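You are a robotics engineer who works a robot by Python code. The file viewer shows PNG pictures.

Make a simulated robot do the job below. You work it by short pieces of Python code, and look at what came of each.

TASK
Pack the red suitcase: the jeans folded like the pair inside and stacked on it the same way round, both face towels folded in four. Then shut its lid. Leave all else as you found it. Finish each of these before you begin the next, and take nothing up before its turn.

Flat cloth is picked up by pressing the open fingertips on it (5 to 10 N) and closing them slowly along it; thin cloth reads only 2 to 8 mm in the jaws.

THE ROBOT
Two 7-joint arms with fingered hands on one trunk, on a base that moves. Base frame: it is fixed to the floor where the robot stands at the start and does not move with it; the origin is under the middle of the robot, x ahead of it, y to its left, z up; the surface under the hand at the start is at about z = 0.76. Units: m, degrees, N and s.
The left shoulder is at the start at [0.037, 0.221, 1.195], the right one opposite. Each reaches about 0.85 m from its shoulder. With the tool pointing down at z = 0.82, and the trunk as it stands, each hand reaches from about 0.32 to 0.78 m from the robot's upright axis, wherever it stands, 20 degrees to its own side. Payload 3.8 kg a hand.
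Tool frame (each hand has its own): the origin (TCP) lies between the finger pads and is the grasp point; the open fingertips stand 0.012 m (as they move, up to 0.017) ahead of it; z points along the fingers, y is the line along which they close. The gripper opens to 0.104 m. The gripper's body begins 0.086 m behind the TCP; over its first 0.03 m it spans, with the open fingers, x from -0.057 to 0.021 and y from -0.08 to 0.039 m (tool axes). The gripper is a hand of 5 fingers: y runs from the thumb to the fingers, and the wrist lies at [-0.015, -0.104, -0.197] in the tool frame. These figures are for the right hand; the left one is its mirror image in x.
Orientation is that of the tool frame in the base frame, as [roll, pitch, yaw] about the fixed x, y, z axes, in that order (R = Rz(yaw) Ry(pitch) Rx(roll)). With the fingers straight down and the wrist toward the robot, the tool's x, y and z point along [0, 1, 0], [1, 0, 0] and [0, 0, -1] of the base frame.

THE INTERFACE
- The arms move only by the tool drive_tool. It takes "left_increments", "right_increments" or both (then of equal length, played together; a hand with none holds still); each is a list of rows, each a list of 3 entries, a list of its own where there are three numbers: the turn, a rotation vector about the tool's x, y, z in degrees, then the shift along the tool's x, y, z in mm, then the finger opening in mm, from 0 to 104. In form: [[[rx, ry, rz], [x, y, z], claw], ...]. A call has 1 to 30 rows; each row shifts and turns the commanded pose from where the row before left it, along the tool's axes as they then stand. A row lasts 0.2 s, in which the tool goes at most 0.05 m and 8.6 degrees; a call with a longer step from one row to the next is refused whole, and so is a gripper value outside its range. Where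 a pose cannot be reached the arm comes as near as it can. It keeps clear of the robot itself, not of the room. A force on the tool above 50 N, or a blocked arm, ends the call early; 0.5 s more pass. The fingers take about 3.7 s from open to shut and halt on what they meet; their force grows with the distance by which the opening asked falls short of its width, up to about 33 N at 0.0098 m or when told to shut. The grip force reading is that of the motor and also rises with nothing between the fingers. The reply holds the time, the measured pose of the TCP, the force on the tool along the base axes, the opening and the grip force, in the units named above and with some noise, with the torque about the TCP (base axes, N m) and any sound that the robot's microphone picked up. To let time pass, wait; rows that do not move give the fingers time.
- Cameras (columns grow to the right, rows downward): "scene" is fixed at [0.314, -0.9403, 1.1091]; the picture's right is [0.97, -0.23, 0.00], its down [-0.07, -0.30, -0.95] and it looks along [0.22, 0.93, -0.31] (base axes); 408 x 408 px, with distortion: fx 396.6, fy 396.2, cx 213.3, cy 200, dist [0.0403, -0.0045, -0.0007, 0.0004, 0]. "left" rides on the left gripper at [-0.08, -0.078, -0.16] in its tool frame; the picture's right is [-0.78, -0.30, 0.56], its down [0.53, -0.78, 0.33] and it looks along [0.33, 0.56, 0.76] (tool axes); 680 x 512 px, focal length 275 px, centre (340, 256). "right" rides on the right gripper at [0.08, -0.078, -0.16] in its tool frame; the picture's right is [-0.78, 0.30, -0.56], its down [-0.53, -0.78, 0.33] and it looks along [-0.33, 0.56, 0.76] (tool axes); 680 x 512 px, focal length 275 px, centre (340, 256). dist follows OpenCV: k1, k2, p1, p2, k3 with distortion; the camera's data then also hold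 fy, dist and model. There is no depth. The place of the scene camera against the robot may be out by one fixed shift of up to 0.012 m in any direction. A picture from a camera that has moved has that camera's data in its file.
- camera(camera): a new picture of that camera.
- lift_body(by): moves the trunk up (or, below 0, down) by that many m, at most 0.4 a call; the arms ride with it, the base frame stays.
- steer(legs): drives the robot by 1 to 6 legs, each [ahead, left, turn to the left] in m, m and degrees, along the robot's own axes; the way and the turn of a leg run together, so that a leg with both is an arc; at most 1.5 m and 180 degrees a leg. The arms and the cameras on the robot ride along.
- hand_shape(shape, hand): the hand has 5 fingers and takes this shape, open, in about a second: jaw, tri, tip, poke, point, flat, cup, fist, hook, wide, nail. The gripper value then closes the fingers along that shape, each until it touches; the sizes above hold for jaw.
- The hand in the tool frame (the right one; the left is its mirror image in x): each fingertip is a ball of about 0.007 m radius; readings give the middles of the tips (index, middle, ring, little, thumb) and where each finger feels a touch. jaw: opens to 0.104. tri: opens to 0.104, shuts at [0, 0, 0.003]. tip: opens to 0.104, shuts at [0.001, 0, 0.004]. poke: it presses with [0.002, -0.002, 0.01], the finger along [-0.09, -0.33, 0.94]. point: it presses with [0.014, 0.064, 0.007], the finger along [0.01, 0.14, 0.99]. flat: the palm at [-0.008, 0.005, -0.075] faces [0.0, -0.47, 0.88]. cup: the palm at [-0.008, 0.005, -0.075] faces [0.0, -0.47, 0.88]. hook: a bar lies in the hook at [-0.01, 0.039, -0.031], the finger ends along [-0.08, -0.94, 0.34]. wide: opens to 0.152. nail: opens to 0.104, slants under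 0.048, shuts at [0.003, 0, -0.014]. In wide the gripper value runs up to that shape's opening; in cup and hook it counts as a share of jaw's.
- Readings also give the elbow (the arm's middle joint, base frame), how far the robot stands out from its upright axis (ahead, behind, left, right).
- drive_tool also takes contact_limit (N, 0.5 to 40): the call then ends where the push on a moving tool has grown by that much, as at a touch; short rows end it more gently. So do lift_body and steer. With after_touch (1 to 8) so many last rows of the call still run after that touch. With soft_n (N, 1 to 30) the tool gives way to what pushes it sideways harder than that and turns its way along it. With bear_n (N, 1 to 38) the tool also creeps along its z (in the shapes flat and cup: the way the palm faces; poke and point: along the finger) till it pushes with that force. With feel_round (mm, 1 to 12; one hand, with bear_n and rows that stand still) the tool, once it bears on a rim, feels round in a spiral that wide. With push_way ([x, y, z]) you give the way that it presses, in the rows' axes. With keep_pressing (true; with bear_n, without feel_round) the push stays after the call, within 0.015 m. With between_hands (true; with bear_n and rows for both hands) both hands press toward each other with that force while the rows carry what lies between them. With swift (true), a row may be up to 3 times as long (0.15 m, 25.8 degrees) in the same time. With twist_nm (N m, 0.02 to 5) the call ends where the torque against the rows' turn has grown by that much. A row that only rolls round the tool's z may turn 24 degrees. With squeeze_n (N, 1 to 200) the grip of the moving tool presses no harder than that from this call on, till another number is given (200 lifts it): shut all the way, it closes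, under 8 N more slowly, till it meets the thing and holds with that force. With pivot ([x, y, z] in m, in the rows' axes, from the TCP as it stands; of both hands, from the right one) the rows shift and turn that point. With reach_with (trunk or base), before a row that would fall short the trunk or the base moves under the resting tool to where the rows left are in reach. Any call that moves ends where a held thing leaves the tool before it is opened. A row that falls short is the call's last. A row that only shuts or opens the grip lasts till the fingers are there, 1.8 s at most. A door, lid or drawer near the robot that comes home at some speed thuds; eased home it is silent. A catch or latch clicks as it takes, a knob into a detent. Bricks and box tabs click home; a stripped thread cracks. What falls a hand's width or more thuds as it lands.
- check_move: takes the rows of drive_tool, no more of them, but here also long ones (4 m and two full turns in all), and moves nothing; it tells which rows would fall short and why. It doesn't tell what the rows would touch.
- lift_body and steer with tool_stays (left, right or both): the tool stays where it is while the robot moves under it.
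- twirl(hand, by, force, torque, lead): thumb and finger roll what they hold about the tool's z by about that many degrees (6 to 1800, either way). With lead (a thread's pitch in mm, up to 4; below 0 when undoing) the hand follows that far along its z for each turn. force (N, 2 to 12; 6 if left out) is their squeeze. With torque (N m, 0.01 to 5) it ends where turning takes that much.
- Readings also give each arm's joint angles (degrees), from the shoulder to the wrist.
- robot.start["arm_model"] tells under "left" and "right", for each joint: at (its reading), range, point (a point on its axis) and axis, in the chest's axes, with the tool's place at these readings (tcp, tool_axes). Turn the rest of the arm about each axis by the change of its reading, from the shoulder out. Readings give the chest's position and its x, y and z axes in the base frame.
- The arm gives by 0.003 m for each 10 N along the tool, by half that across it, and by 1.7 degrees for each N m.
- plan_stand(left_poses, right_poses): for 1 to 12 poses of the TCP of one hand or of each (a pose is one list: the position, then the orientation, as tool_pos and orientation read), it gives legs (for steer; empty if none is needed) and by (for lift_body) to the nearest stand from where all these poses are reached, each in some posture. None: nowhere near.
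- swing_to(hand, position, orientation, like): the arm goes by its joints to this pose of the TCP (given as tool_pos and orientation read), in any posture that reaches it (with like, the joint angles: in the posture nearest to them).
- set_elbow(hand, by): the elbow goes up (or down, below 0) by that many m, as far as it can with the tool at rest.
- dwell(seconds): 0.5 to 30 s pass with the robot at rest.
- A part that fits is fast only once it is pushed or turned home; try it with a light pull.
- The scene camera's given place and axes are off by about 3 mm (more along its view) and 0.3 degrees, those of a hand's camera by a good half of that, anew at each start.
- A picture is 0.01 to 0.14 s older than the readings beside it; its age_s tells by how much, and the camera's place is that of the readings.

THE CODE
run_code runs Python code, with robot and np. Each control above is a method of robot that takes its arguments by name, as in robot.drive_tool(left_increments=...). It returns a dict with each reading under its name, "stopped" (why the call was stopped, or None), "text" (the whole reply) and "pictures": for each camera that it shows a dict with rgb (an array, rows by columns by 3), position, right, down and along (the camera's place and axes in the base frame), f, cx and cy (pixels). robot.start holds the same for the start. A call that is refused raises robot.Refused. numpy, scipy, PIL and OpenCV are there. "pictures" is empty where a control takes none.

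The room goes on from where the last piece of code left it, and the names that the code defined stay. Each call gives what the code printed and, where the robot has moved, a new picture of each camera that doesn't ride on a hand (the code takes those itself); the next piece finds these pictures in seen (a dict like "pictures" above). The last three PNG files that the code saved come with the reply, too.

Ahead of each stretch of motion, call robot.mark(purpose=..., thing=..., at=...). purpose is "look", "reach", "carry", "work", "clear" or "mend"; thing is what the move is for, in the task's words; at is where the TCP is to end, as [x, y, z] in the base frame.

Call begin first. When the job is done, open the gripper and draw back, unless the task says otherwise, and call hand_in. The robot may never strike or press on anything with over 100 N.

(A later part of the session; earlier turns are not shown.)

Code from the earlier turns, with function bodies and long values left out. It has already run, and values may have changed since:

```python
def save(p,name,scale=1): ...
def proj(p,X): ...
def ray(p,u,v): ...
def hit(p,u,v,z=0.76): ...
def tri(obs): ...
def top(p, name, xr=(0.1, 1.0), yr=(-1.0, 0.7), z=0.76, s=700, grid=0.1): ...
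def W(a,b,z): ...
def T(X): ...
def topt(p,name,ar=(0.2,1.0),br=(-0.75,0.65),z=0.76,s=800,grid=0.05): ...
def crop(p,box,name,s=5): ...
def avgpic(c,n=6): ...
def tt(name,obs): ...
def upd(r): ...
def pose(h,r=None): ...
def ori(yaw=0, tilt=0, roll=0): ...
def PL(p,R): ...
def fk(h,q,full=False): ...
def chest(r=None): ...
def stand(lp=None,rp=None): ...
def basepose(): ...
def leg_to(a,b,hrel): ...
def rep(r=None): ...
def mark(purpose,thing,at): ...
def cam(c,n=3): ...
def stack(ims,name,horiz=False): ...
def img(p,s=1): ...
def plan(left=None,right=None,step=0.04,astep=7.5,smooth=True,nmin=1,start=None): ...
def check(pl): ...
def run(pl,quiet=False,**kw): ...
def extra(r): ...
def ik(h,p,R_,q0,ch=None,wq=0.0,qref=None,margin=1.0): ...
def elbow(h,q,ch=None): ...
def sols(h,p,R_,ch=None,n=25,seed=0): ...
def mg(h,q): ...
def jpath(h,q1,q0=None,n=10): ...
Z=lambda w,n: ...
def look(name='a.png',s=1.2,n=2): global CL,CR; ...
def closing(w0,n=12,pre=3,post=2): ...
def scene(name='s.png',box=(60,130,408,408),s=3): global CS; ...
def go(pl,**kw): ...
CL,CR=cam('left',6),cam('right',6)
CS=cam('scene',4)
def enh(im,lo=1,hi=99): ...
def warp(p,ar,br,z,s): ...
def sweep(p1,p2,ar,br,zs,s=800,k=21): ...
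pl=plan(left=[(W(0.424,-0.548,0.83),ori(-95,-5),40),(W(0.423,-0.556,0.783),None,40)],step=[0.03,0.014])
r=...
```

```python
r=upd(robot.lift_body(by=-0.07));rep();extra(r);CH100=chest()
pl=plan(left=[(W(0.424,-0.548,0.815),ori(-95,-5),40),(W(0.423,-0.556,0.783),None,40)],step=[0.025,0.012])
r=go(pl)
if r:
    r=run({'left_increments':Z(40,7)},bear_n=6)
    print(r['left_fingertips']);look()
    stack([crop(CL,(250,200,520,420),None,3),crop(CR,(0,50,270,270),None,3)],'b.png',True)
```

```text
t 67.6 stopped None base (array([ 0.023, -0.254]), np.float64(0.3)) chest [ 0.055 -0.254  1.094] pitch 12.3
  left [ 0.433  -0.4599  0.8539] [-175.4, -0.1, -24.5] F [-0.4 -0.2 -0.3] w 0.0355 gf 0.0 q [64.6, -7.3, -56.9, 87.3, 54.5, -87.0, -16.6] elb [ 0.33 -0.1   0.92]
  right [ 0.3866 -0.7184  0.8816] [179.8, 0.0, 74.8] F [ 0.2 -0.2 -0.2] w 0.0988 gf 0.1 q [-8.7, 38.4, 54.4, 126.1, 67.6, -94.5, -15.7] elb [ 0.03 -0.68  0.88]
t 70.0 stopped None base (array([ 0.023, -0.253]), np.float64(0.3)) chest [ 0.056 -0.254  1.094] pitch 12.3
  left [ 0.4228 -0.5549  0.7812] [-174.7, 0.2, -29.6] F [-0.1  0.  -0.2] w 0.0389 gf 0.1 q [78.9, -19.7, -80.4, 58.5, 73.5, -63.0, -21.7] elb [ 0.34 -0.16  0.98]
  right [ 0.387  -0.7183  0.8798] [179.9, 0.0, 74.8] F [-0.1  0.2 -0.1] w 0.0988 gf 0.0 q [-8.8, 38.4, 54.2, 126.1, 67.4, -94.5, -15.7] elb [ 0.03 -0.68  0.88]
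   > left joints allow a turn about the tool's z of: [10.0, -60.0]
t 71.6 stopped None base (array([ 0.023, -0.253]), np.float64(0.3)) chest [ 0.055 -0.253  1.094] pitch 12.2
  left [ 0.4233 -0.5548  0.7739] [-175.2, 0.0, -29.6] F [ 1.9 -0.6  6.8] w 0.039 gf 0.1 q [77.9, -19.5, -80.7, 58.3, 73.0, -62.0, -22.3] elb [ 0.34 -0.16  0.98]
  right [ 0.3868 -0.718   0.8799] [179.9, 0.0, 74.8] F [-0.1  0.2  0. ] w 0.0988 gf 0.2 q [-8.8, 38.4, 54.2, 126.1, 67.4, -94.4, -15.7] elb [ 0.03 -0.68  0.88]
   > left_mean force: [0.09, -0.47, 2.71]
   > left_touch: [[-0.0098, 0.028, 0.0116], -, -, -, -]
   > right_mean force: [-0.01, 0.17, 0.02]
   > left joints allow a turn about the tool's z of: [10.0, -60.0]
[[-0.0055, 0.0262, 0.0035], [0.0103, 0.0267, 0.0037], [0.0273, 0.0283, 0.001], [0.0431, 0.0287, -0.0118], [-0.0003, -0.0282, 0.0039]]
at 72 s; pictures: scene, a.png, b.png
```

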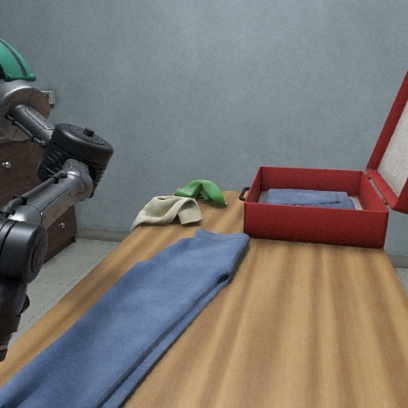

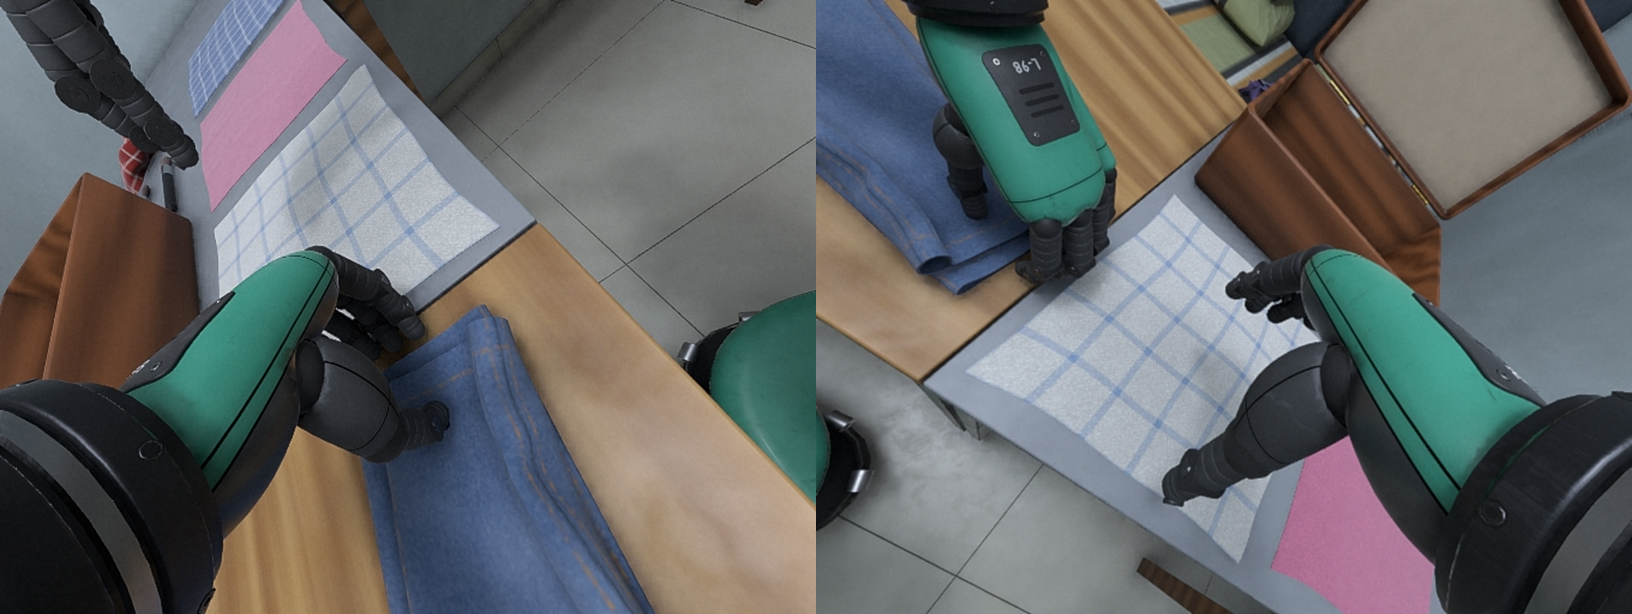

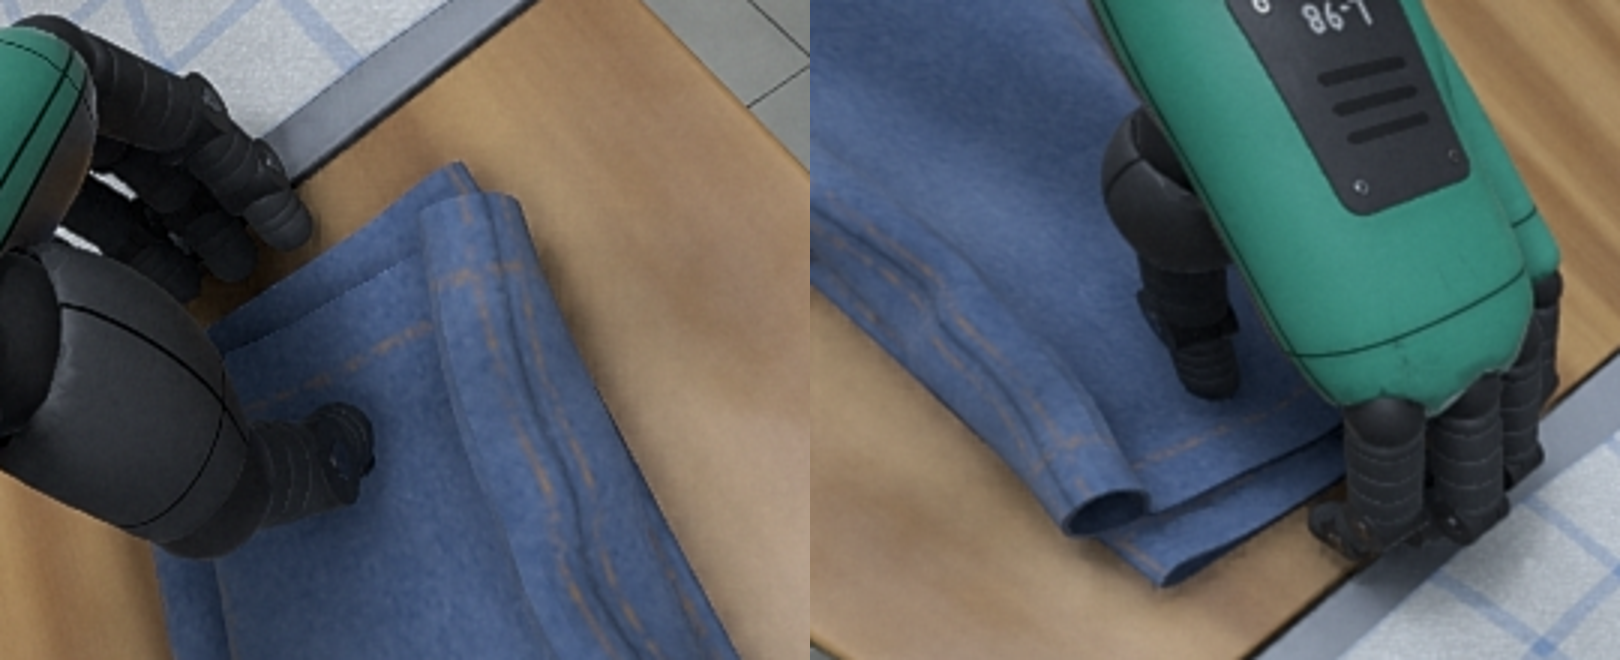

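```python
def pinch_rows(h,w0,shift,n=12,post=3,dtilt=0.0):
    # shift (m): horizontal move along -y(tool) while closing (thumb stays when about w0/2)
    p,R_=pose(h);y=R_.as_matrix()[:,1].copy();y[2]=0;y/=np.linalg.norm(y)
    d=R_.inv().apply(-y*shift/n)*1000
    rows=[[[dtilt/n,0,0],[float(x) for x in d],float(round(w,1))] for w in np.linspace(w0,0,n+1)[1:]]
    return rows+Z(0,post)
print((ori(0,0).inv()*ori(0,5)).as_rotvec(degrees=True))
mark('work','the jeans',W(0.441,-0.314,0.795))
r=run({'left_increments':pinch_rows('left',40,0.02)},bear_n=7)
print(r['left_fingertips']);look()
stack([crop(CL,(250,200,520,420),None,3),crop(CR,(0,50,270,270),None,3)],'b.png',True)
```

```text
[-5.00000000e+00 -7.95391032e-16  6.36312825e-15]
t 75.1 stopped None base (array([ 0.023, -0.253]), np.float64(0.3)) chest [ 0.055 -0.253  1.094] pitch 12.2
  left [ 0.423  -0.5356  0.7737] [-175.2, 0.2, -29.7] F [-1.3 -0.5  8.9] w 0.0043 gf 33.5 q [77.3, -15.0, -80.6, 64.3, 72.6, -62.8, -21.0] elb [ 0.35 -0.14  0.97]
  right [ 0.3864 -0.718   0.8802] [179.9, 0.0, 74.8] F [-0.   0.3  0. ] w 0.0988 gf 0.0 q [-8.8, 38.4, 54.2, 126.1, 67.4, -94.4, -15.7] elb [ 0.03 -0.68  0.88]
   > left_mean force: [-1.78, -0.46, 7.98]
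   > left_touch: [[-0.0093, 0.0128, 0.0123], -, -, -, -]
   > right_mean force: [0.04, 0.25, 0.04]
   > left joints allow a turn about the tool's z of: [20.0, -70.0]
[[-0.0062, 0.0118, 0.0053], [0.0117, 0.01, 0.0025], [0.0277, 0.0049, 0.0008], [0.0417, 0.007, -0.0115], [0.0014, 0.0004, -0.0017]]
at 75 s; pictures: scene, a.png, b.png
```

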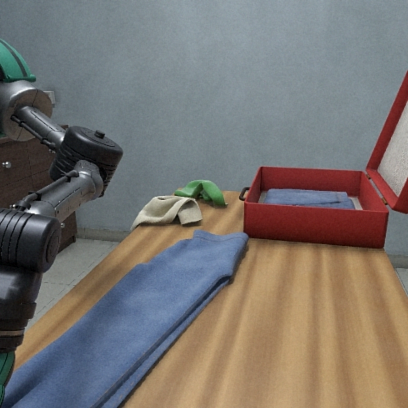

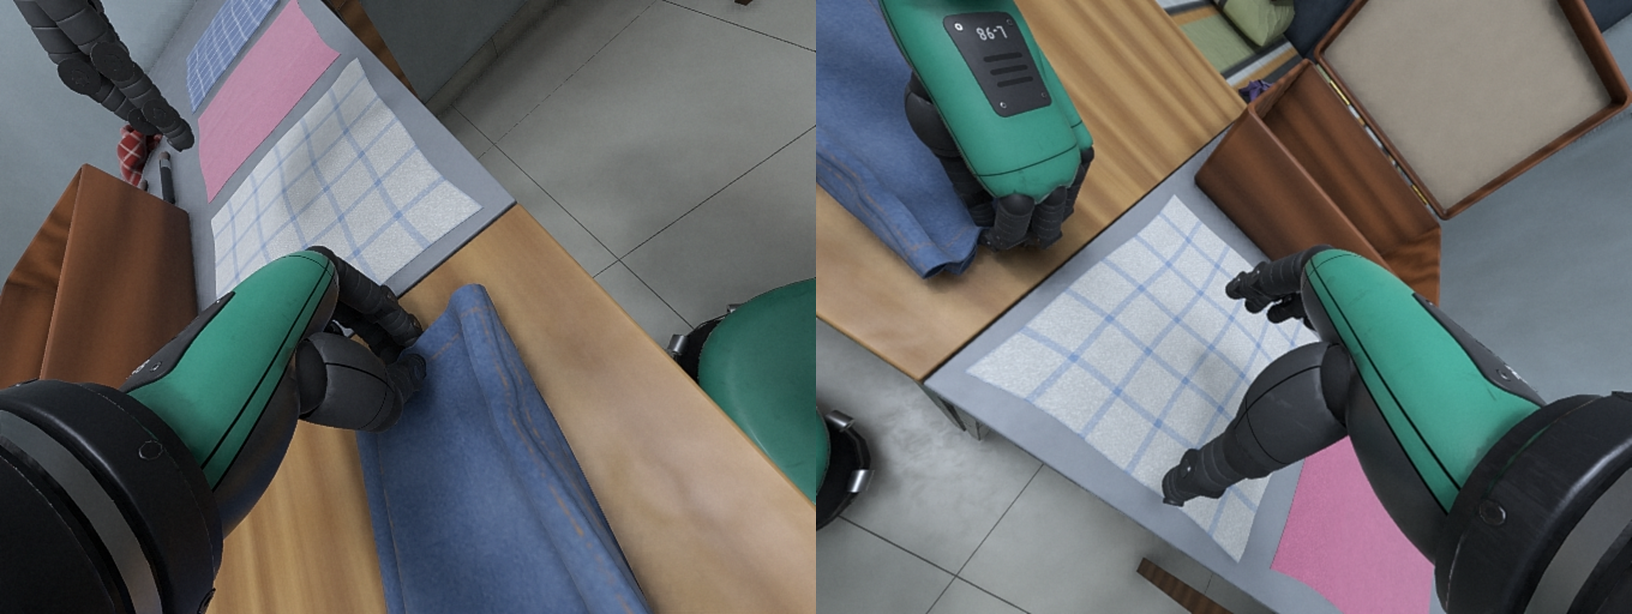

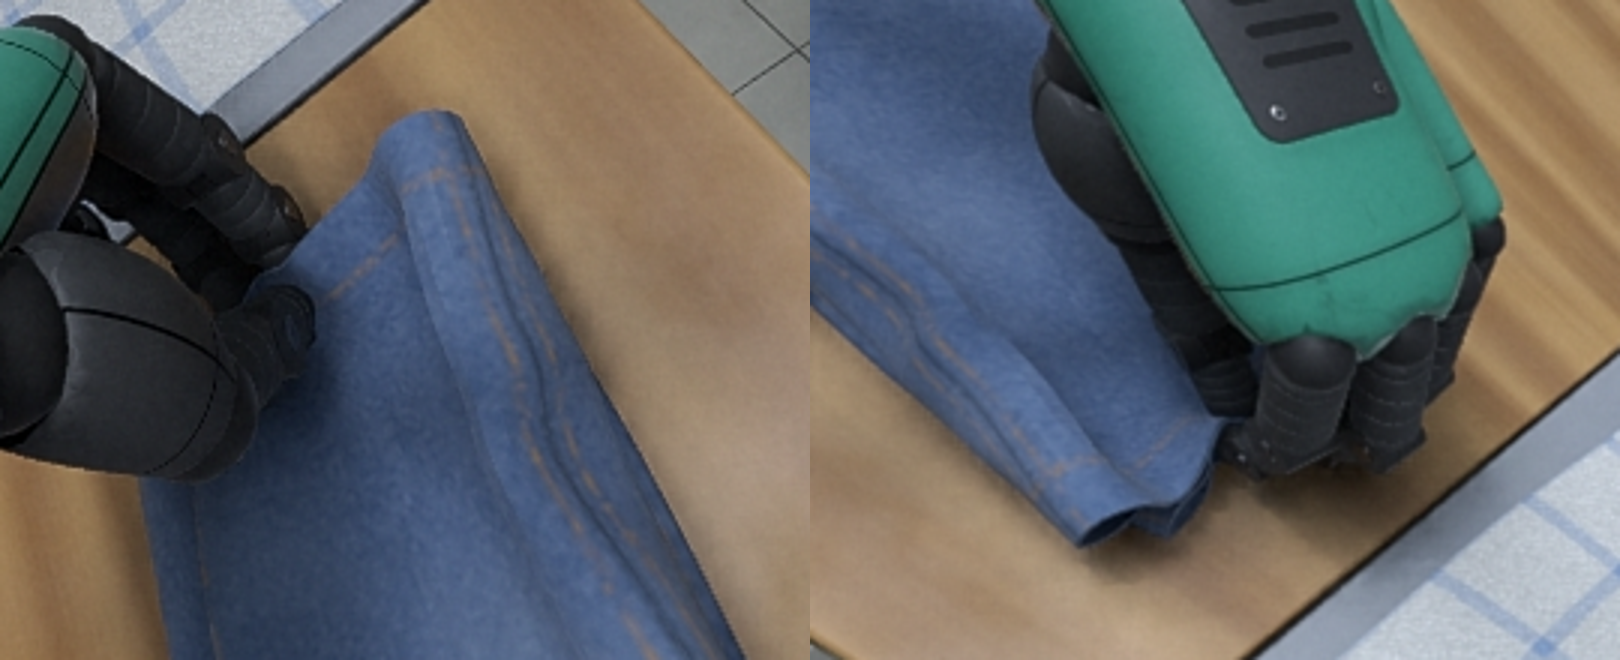

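```python
pl=plan(left=[(W(0.424,-0.528,0.80),ori(-95,-2),0),(W(0.428,-0.485,0.845),ori(-95,8),0)],step=[0.012,0.018])
r=go(pl);look();scene()
stack([crop(CL,(250,200,520,420),None,3),crop(CR,(0,0,270,220),None,3)],'b.png',True)
```

```text
t 77.0 stopped None base (array([ 0.023, -0.253]), np.float64(0.3)) chest [ 0.055 -0.253  1.095] pitch 12.2
  left [ 0.4292 -0.4833  0.8413] [172.2, -0.3, -29.2] F [-0.   0.1 -0.3] w 0.0006 gf 33.1 q [84.6, 5.3, -82.3, 88.3, 84.1, -51.8, -17.3] elb [ 0.38 -0.04  1.  ]
  right [ 0.3869 -0.7181  0.8799] [179.9, 0.0, 74.8] F [-0.1  0.2  0. ] w 0.0988 gf 0.1 q [-8.9, 38.3, 54.1, 126.1, 67.4, -94.4, -15.7] elb [ 0.03 -0.67  0.88]
   > left joints allow a turn about the tool's z of: [70.0, -130.0]
at 77 s; pictures: scene, a.png, s.png, b.png
```

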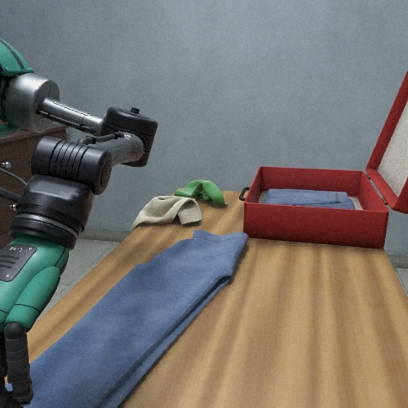

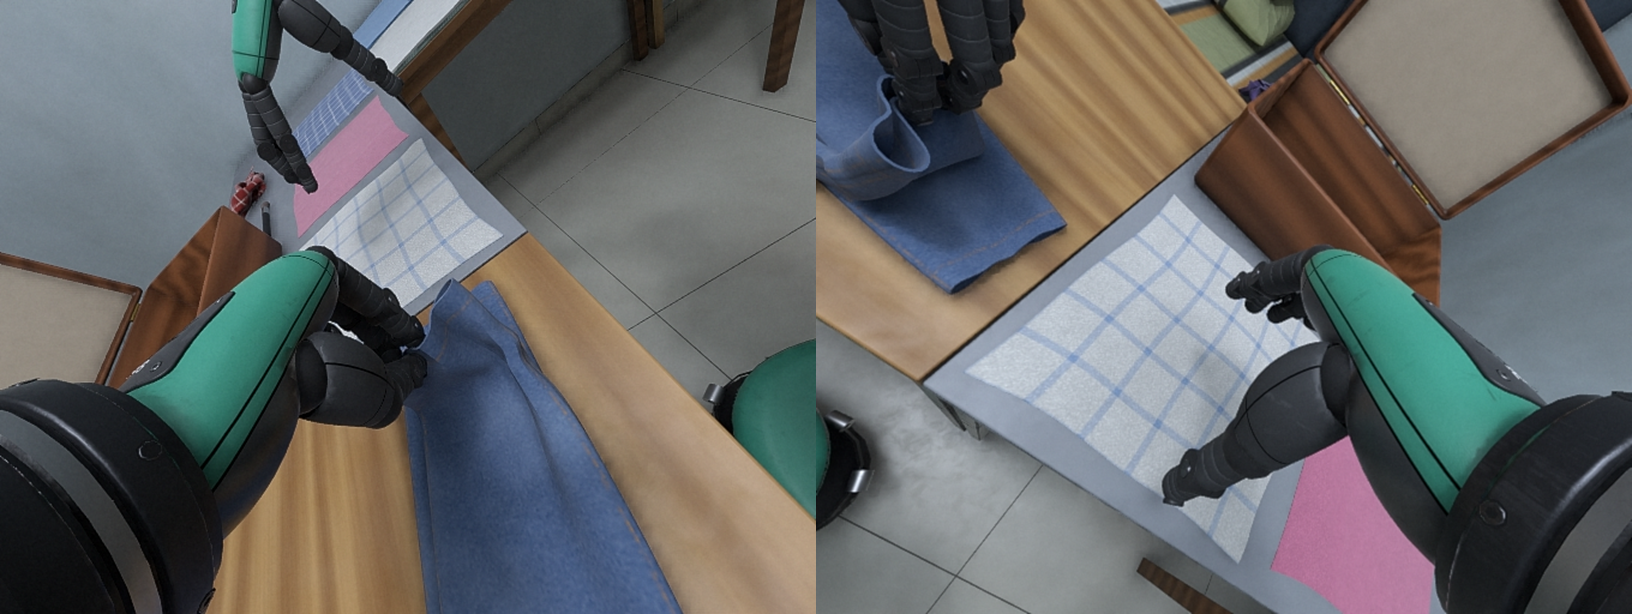

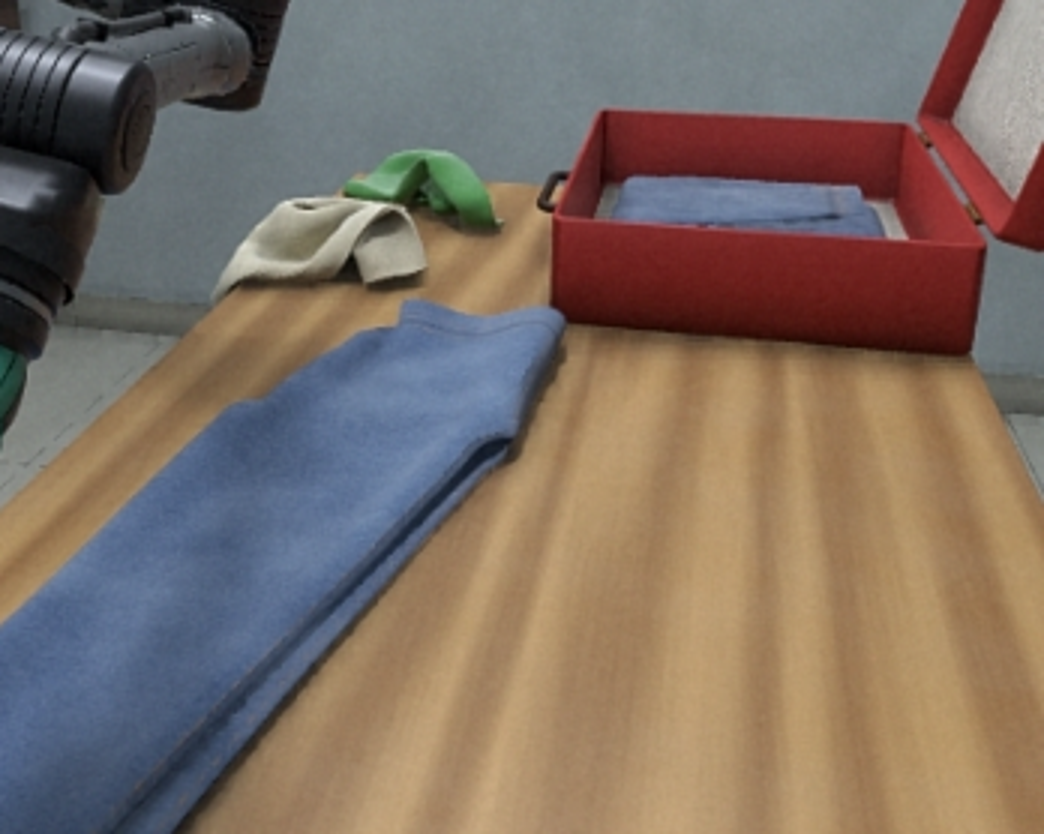

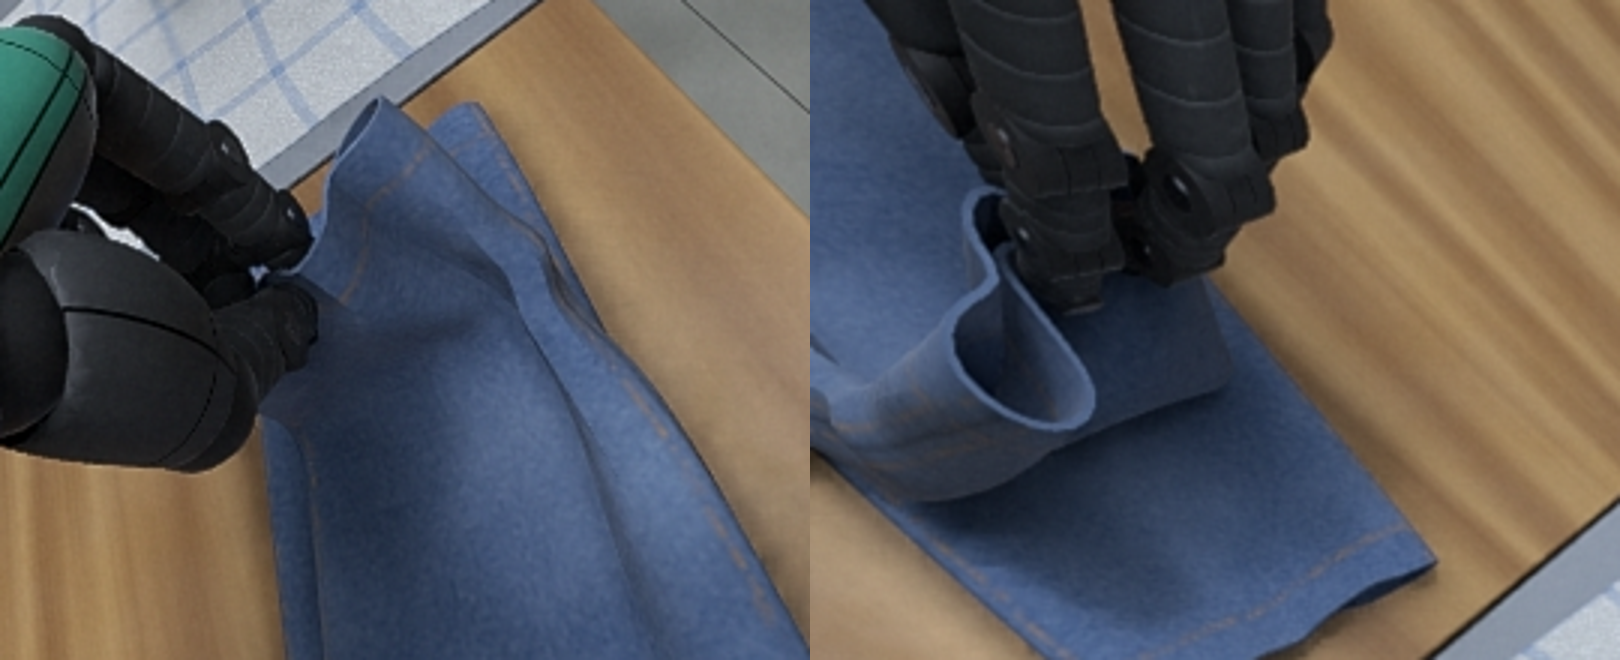

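```python
pl=plan(left=[(W(0.437,-0.41,0.862),ori(-95,20),0),(W(0.447,-0.33,0.835),ori(-95,34),0),(W(0.452,-0.289,0.793),ori(-95,42),0)],step=[0.025,0.022,0.016])
r=go(pl);look();scene(box=(0,200,300,408),s=4)
```

```text
t 80.2 stopped None base (array([ 0.023, -0.253]), np.float64(0.3)) chest [ 0.056 -0.253  1.094] pitch 12.3
  left [ 0.4523 -0.2883  0.7932] [138.0, 0.1, -29.9] F [-0.4 -0.2 -0.3] w 0.0001 gf 33.0 q [45.8, 40.1, -54.6, 98.6, 126.3, -50.5, -82.4] elb [0.24 0.14 0.9 ]
  right [ 0.387  -0.7181  0.8798] [179.9, 0.0, 74.8] F [ 0.1 -0.   0. ] w 0.0988 gf 0.0 q [-8.8, 38.4, 54.2, 126.1, 67.4, -94.4, -15.7] elb [ 0.03 -0.68  0.88]
   > left joints allow a turn about the tool's z of: [130.0, -40.0]
at 80 s; pictures: scene, a.png, s.png
```

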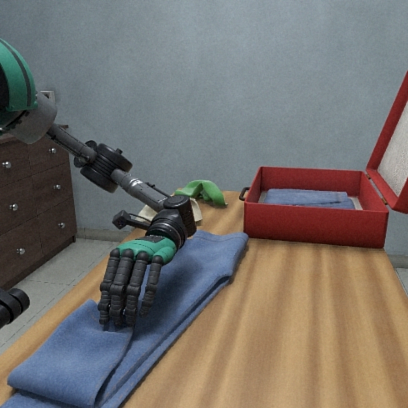

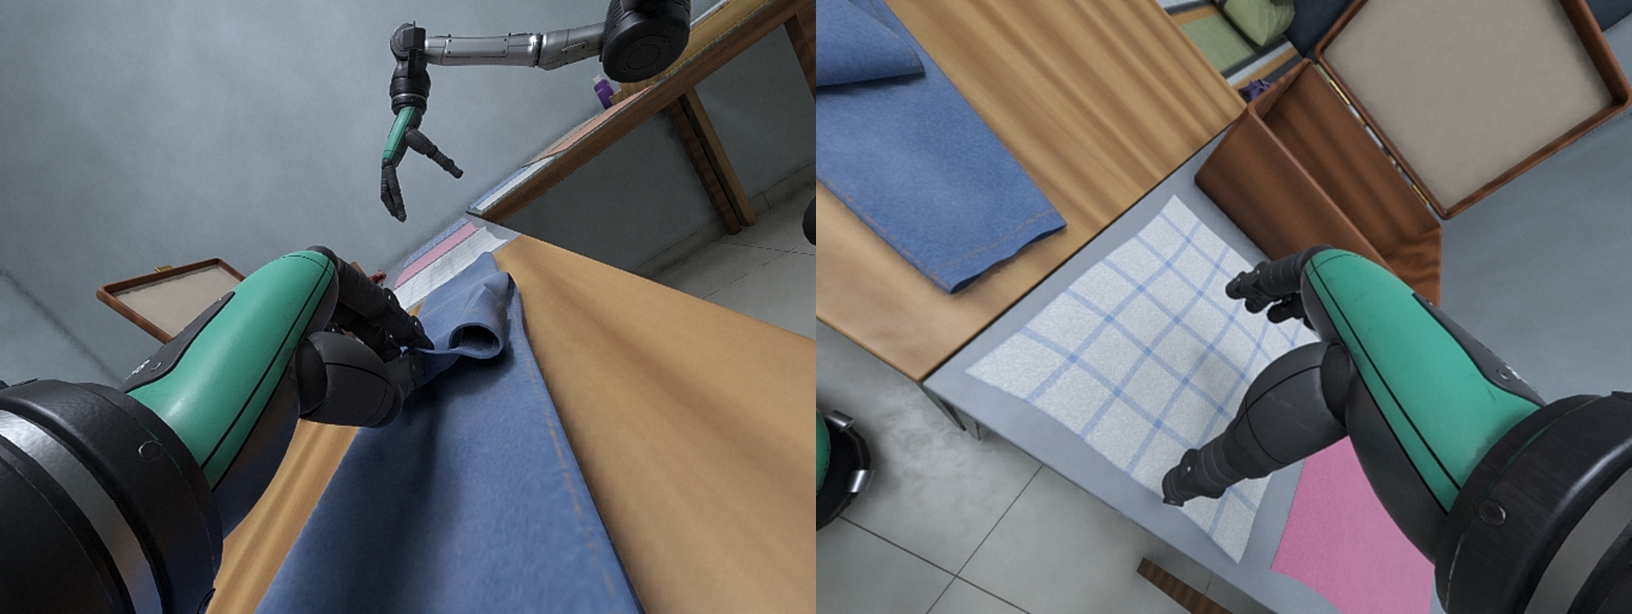

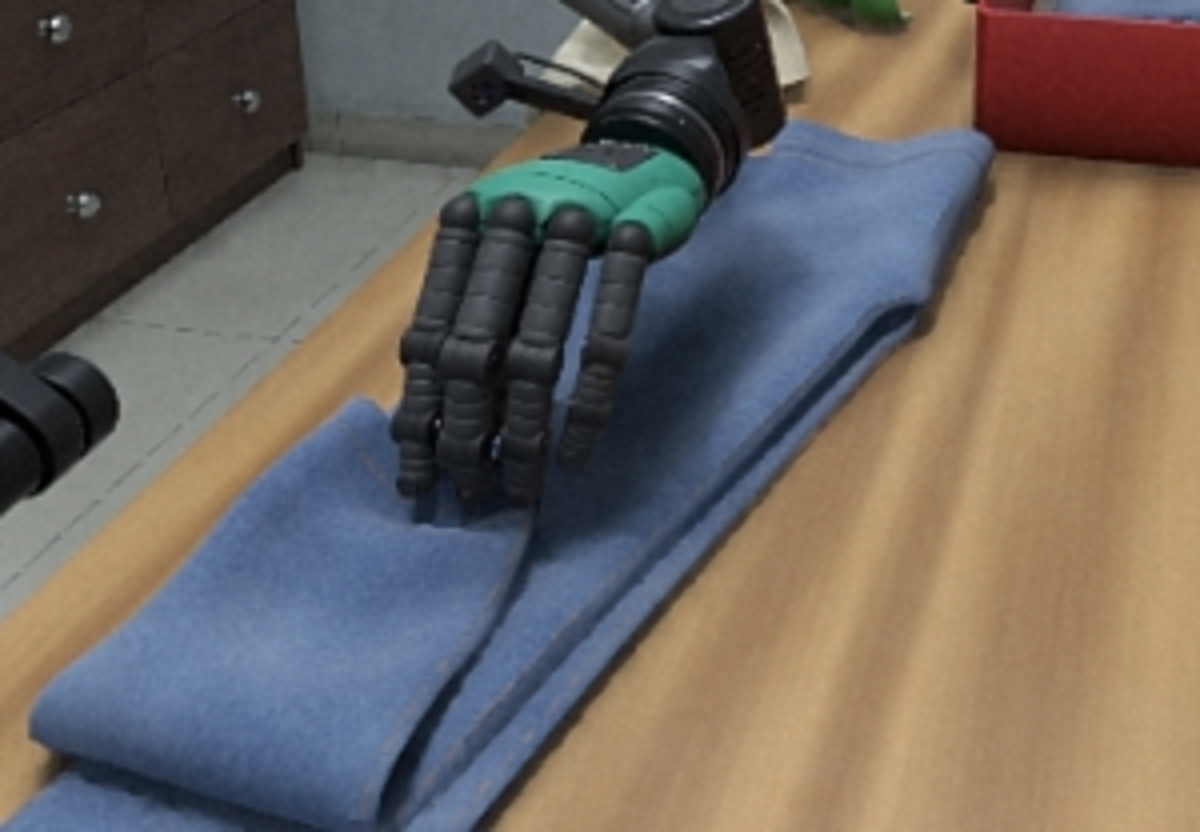

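```python
stack([enh(topt(c,None,ar=(0.32,0.62),br=(-0.62,-0.1),z=z,s=2000)) for c,z in ((CR,0.77),(CS,0.77))],'b.png')
```

```text
at 80 s; pictures: b.png
```

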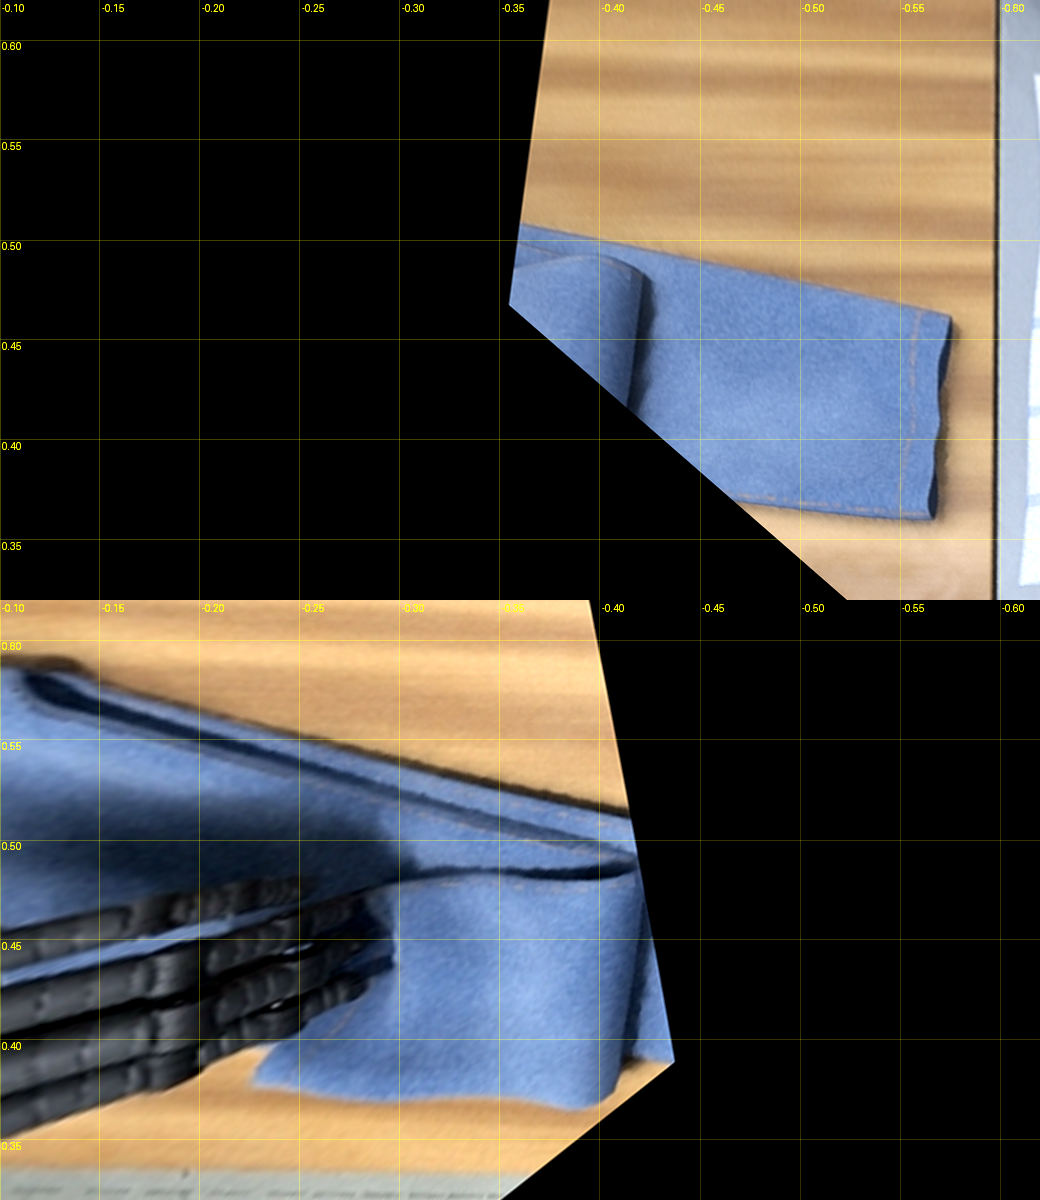

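```python
mark('clear','the jeans',W(0.455,-0.24,0.82))
pl=plan(left=[(W(0.454,-0.278,0.793),ori(-95,42),0),(W(0.454,-0.275,0.793),None,20),(W(0.457,-0.245,0.797),ori(-95,34),30),(W(0.455,-0.245,0.84),ori(-95,20),40)],step=[0.012,0.001,0.012,0.025],nmin=1)
r=go(pl)
mark('reach','the jeans',W(0.42,-0.55,0.775))
pl=plan(left=[(W(0.44,-0.38,0.87),ori(-95,5),44),(W(0.425,-0.52,0.84),ori(-95,-2),44)],step=[0.04,0.04])
r=go(pl);look();scene(box=(0,200,300,408),s=4)
stack([enh(topt(c,None,ar=(0.32,0.62),br=(-0.62,-0.1),z=z,s=1700)) for c,z in ((CL,0.762),(CS,0.772))],'b.png')
```

```text
t 83.0 stopped None base (array([ 0.023, -0.254]), np.float64(0.3)) chest [ 0.056 -0.254  1.094] pitch 12.3
  left [ 0.4541 -0.2457  0.8399] [160.3, -0.2, -29.1] F [-0.2 -0.1 -0.2] w 0.0375 gf 0.0 q [64.6, 48.9, -62.4, 110.9, 107.8, -54.3, -51.4] elb [0.27 0.17 0.97]
  right [ 0.3869 -0.7183  0.8796] [179.9, 0.0, 74.8] F [ 0.   0.1 -0.1] w 0.0988 gf 0.1 q [-8.8, 38.4, 54.2, 126.1, 67.4, -94.4, -15.7] elb [ 0.03 -0.68  0.88]
   > left joints allow a turn about the tool's z of: [150.0, -180.0]
t 85.2 stopped None base (array([ 0.023, -0.253]), np.float64(0.3)) chest [ 0.056 -0.253  1.094] pitch 12.4
  left [ 0.4245 -0.52    0.8414] [-178.0, 0.3, -29.8] F [-0.2 -0.3 -0.2] w 0.0424 gf 0.1 q [93.3, -8.1, -87.6, 74.5, 89.4, -57.1, -15.4] elb [ 0.38 -0.1   1.04]
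  right [ 0.3873 -0.7177  0.8803] [179.9, 0.0, 74.8] F [-0.1  0.   0.2] w 0.0988 gf 0.0 q [-8.7, 38.5, 54.4, 126.1, 67.6, -94.6, -15.5] elb [ 0.03 -0.67  0.88]
   > left joints allow a turn about the tool's z of: [40.0, -90.0]
at 85 s; pictures: scene, a.png, s.png, b.png
```

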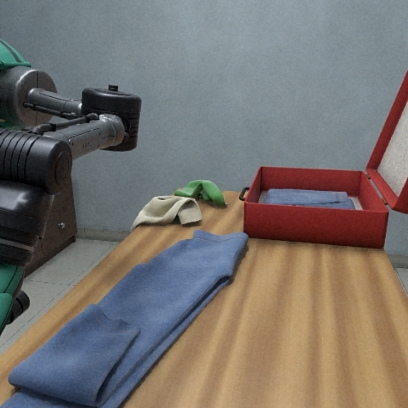

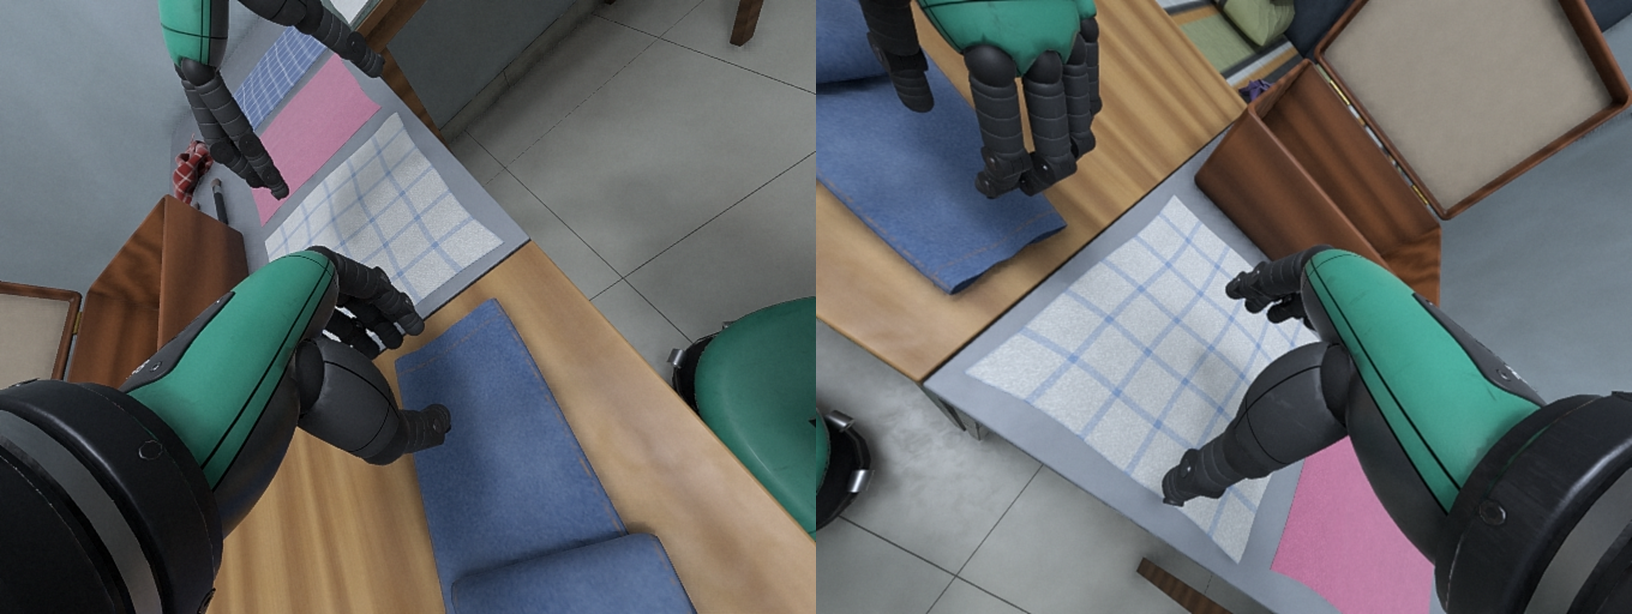

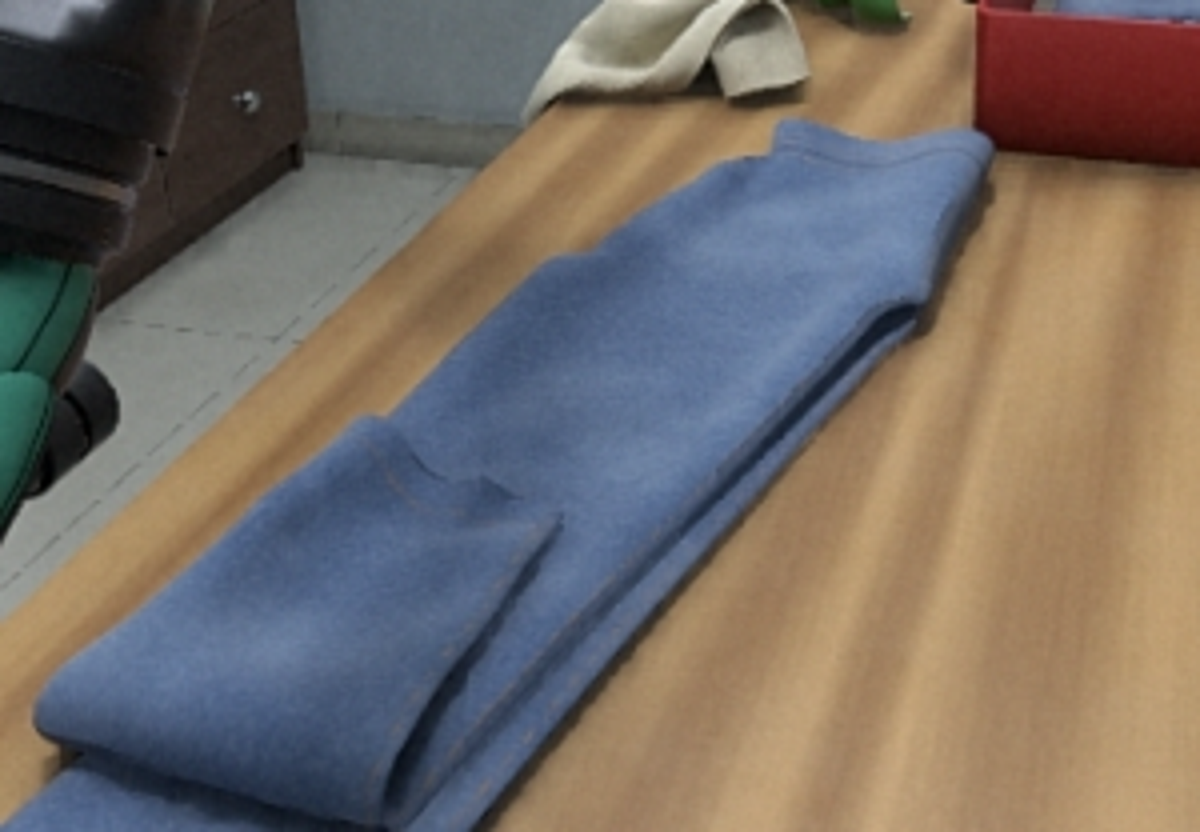

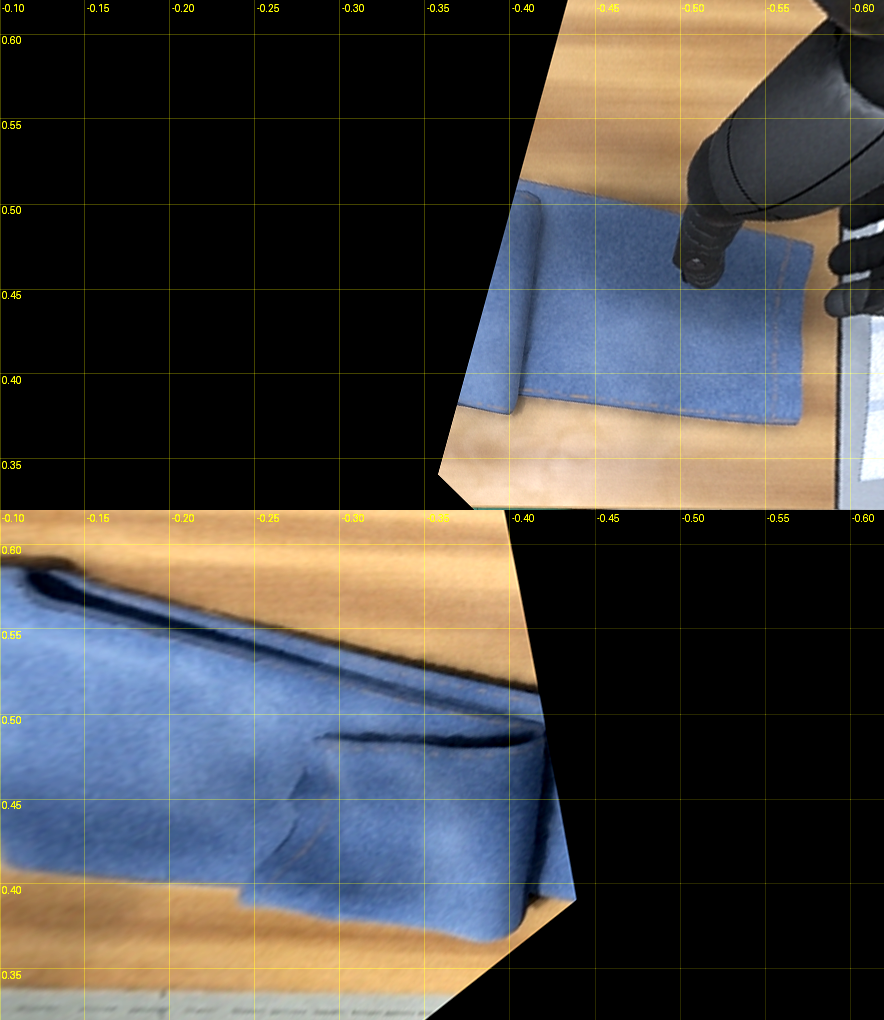

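```python
pl=plan(left=[(W(0.423,-0.548,0.80),ori(-95,-1),50),(W(0.423,-0.552,0.779),None,50)],step=[0.025,0.011])
r=go(pl,quiet=True)
r=run({'left_increments':Z(50,6)},bear_n=7)
mark('work','the jeans',W(0.44,-0.327,0.80))
r=run({'left_increments':pinch_rows('left',50,0.018,n=14)},bear_n=7)
pl=plan(left=[(W(0.424,-0.527,0.80),ori(-95,0),0),(W(0.428,-0.485,0.845),ori(-95,8),0)],step=[0.012,0.018])
r=go(pl);look()
stack([crop(CL,(250,200,520,420),None,3),crop(CR,(0,0,270,220),None,3)],'b.png',True)
```

```text
t 88.9 stopped None base (array([ 0.023, -0.253]), np.float64(0.3)) chest [ 0.055 -0.254  1.094] pitch 12.3
  left [ 0.4238 -0.5524  0.7726] [-178.9, 0.1, -29.6] F [ 0.1 -0.3  7.3] w 0.0507 gf 0.0 q [85.4, -15.4, -91.0, 62.5, 86.1, -51.5, -20.9] elb [ 0.36 -0.14  1.  ]
  right [ 0.3867 -0.718   0.8802] [179.9, 0.0, 74.8] F [0.  0.2 0.2] w 0.0988 gf 0.0 q [-8.7, 38.5, 54.3, 126.1, 67.5, -94.6, -15.6] elb [ 0.03 -0.68  0.88]
   > left_mean force: [0.05, -0.12, 4.76]
   > left_touch: [-, [0.0107, 0.0315, 0.0114], -, -, -]
   > right_mean force: [0.06, 0.21, 0.16]
   > left joints allow a turn about the tool's z of: [20.0, -70.0]
t 92.8 stopped None base (array([ 0.023, -0.254]), np.float64(0.3)) chest [ 0.055 -0.254  1.094] pitch 12.3
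  left [ 0.4254 -0.5349  0.7723] [-179.4, 0.2, -29.5] F [ 1.4 -2.4  6.9] w 0.0056 gf 32.7 q [85.2, -11.1, -90.8, 67.8, 85.3, -51.2, -19.8] elb [ 0.36 -0.12  1.  ]
  right [ 0.3868 -0.7181  0.8803] [179.9, 0.0, 74.8] F [-0.1  0.2 -0.1] w 0.0988 gf 0.0 q [-8.7, 38.5, 54.3, 126.1, 67.6, -94.6, -15.5] elb [ 0.03 -0.67  0.88]
   > left_mean force: [-0.58, -1.5, 7.48]
   > left_touch: [[-0.0047, 0.0147, 0.0119], -, -, -, -]
   > right_mean force: [0.02, 0.22, 0.05]
   > left joints allow a turn about the tool's z of: [30.0, -80.0]
t 94.8 stopped None base (array([ 0.023, -0.253]), np.float64(0.3)) chest [ 0.056 -0.254  1.094] pitch 12.3
  left [ 0.4275 -0.4839  0.8413] [172.0, -0.6, -29.3] F [ 0.  -0.3 -0.3] w 0.0054 gf 32.8 q [87.3, 5.7, -85.0, 88.9, 86.2, -49.3, -16.7] elb [ 0.38 -0.03  1.01]
  right [ 0.3872 -0.7181  0.8801] [179.9, 0.0, 74.8] F [0.1 0.5 0.1] w 0.0988 gf 0.0 q [-8.8, 38.4, 54.2, 126.1, 67.5, -94.5, -15.6] elb [ 0.03 -0.68  0.88]
   > left joints allow a turn about the tool's z of: [70.0, -130.0]
at 95 s; pictures: scene, a.png, b.png
```

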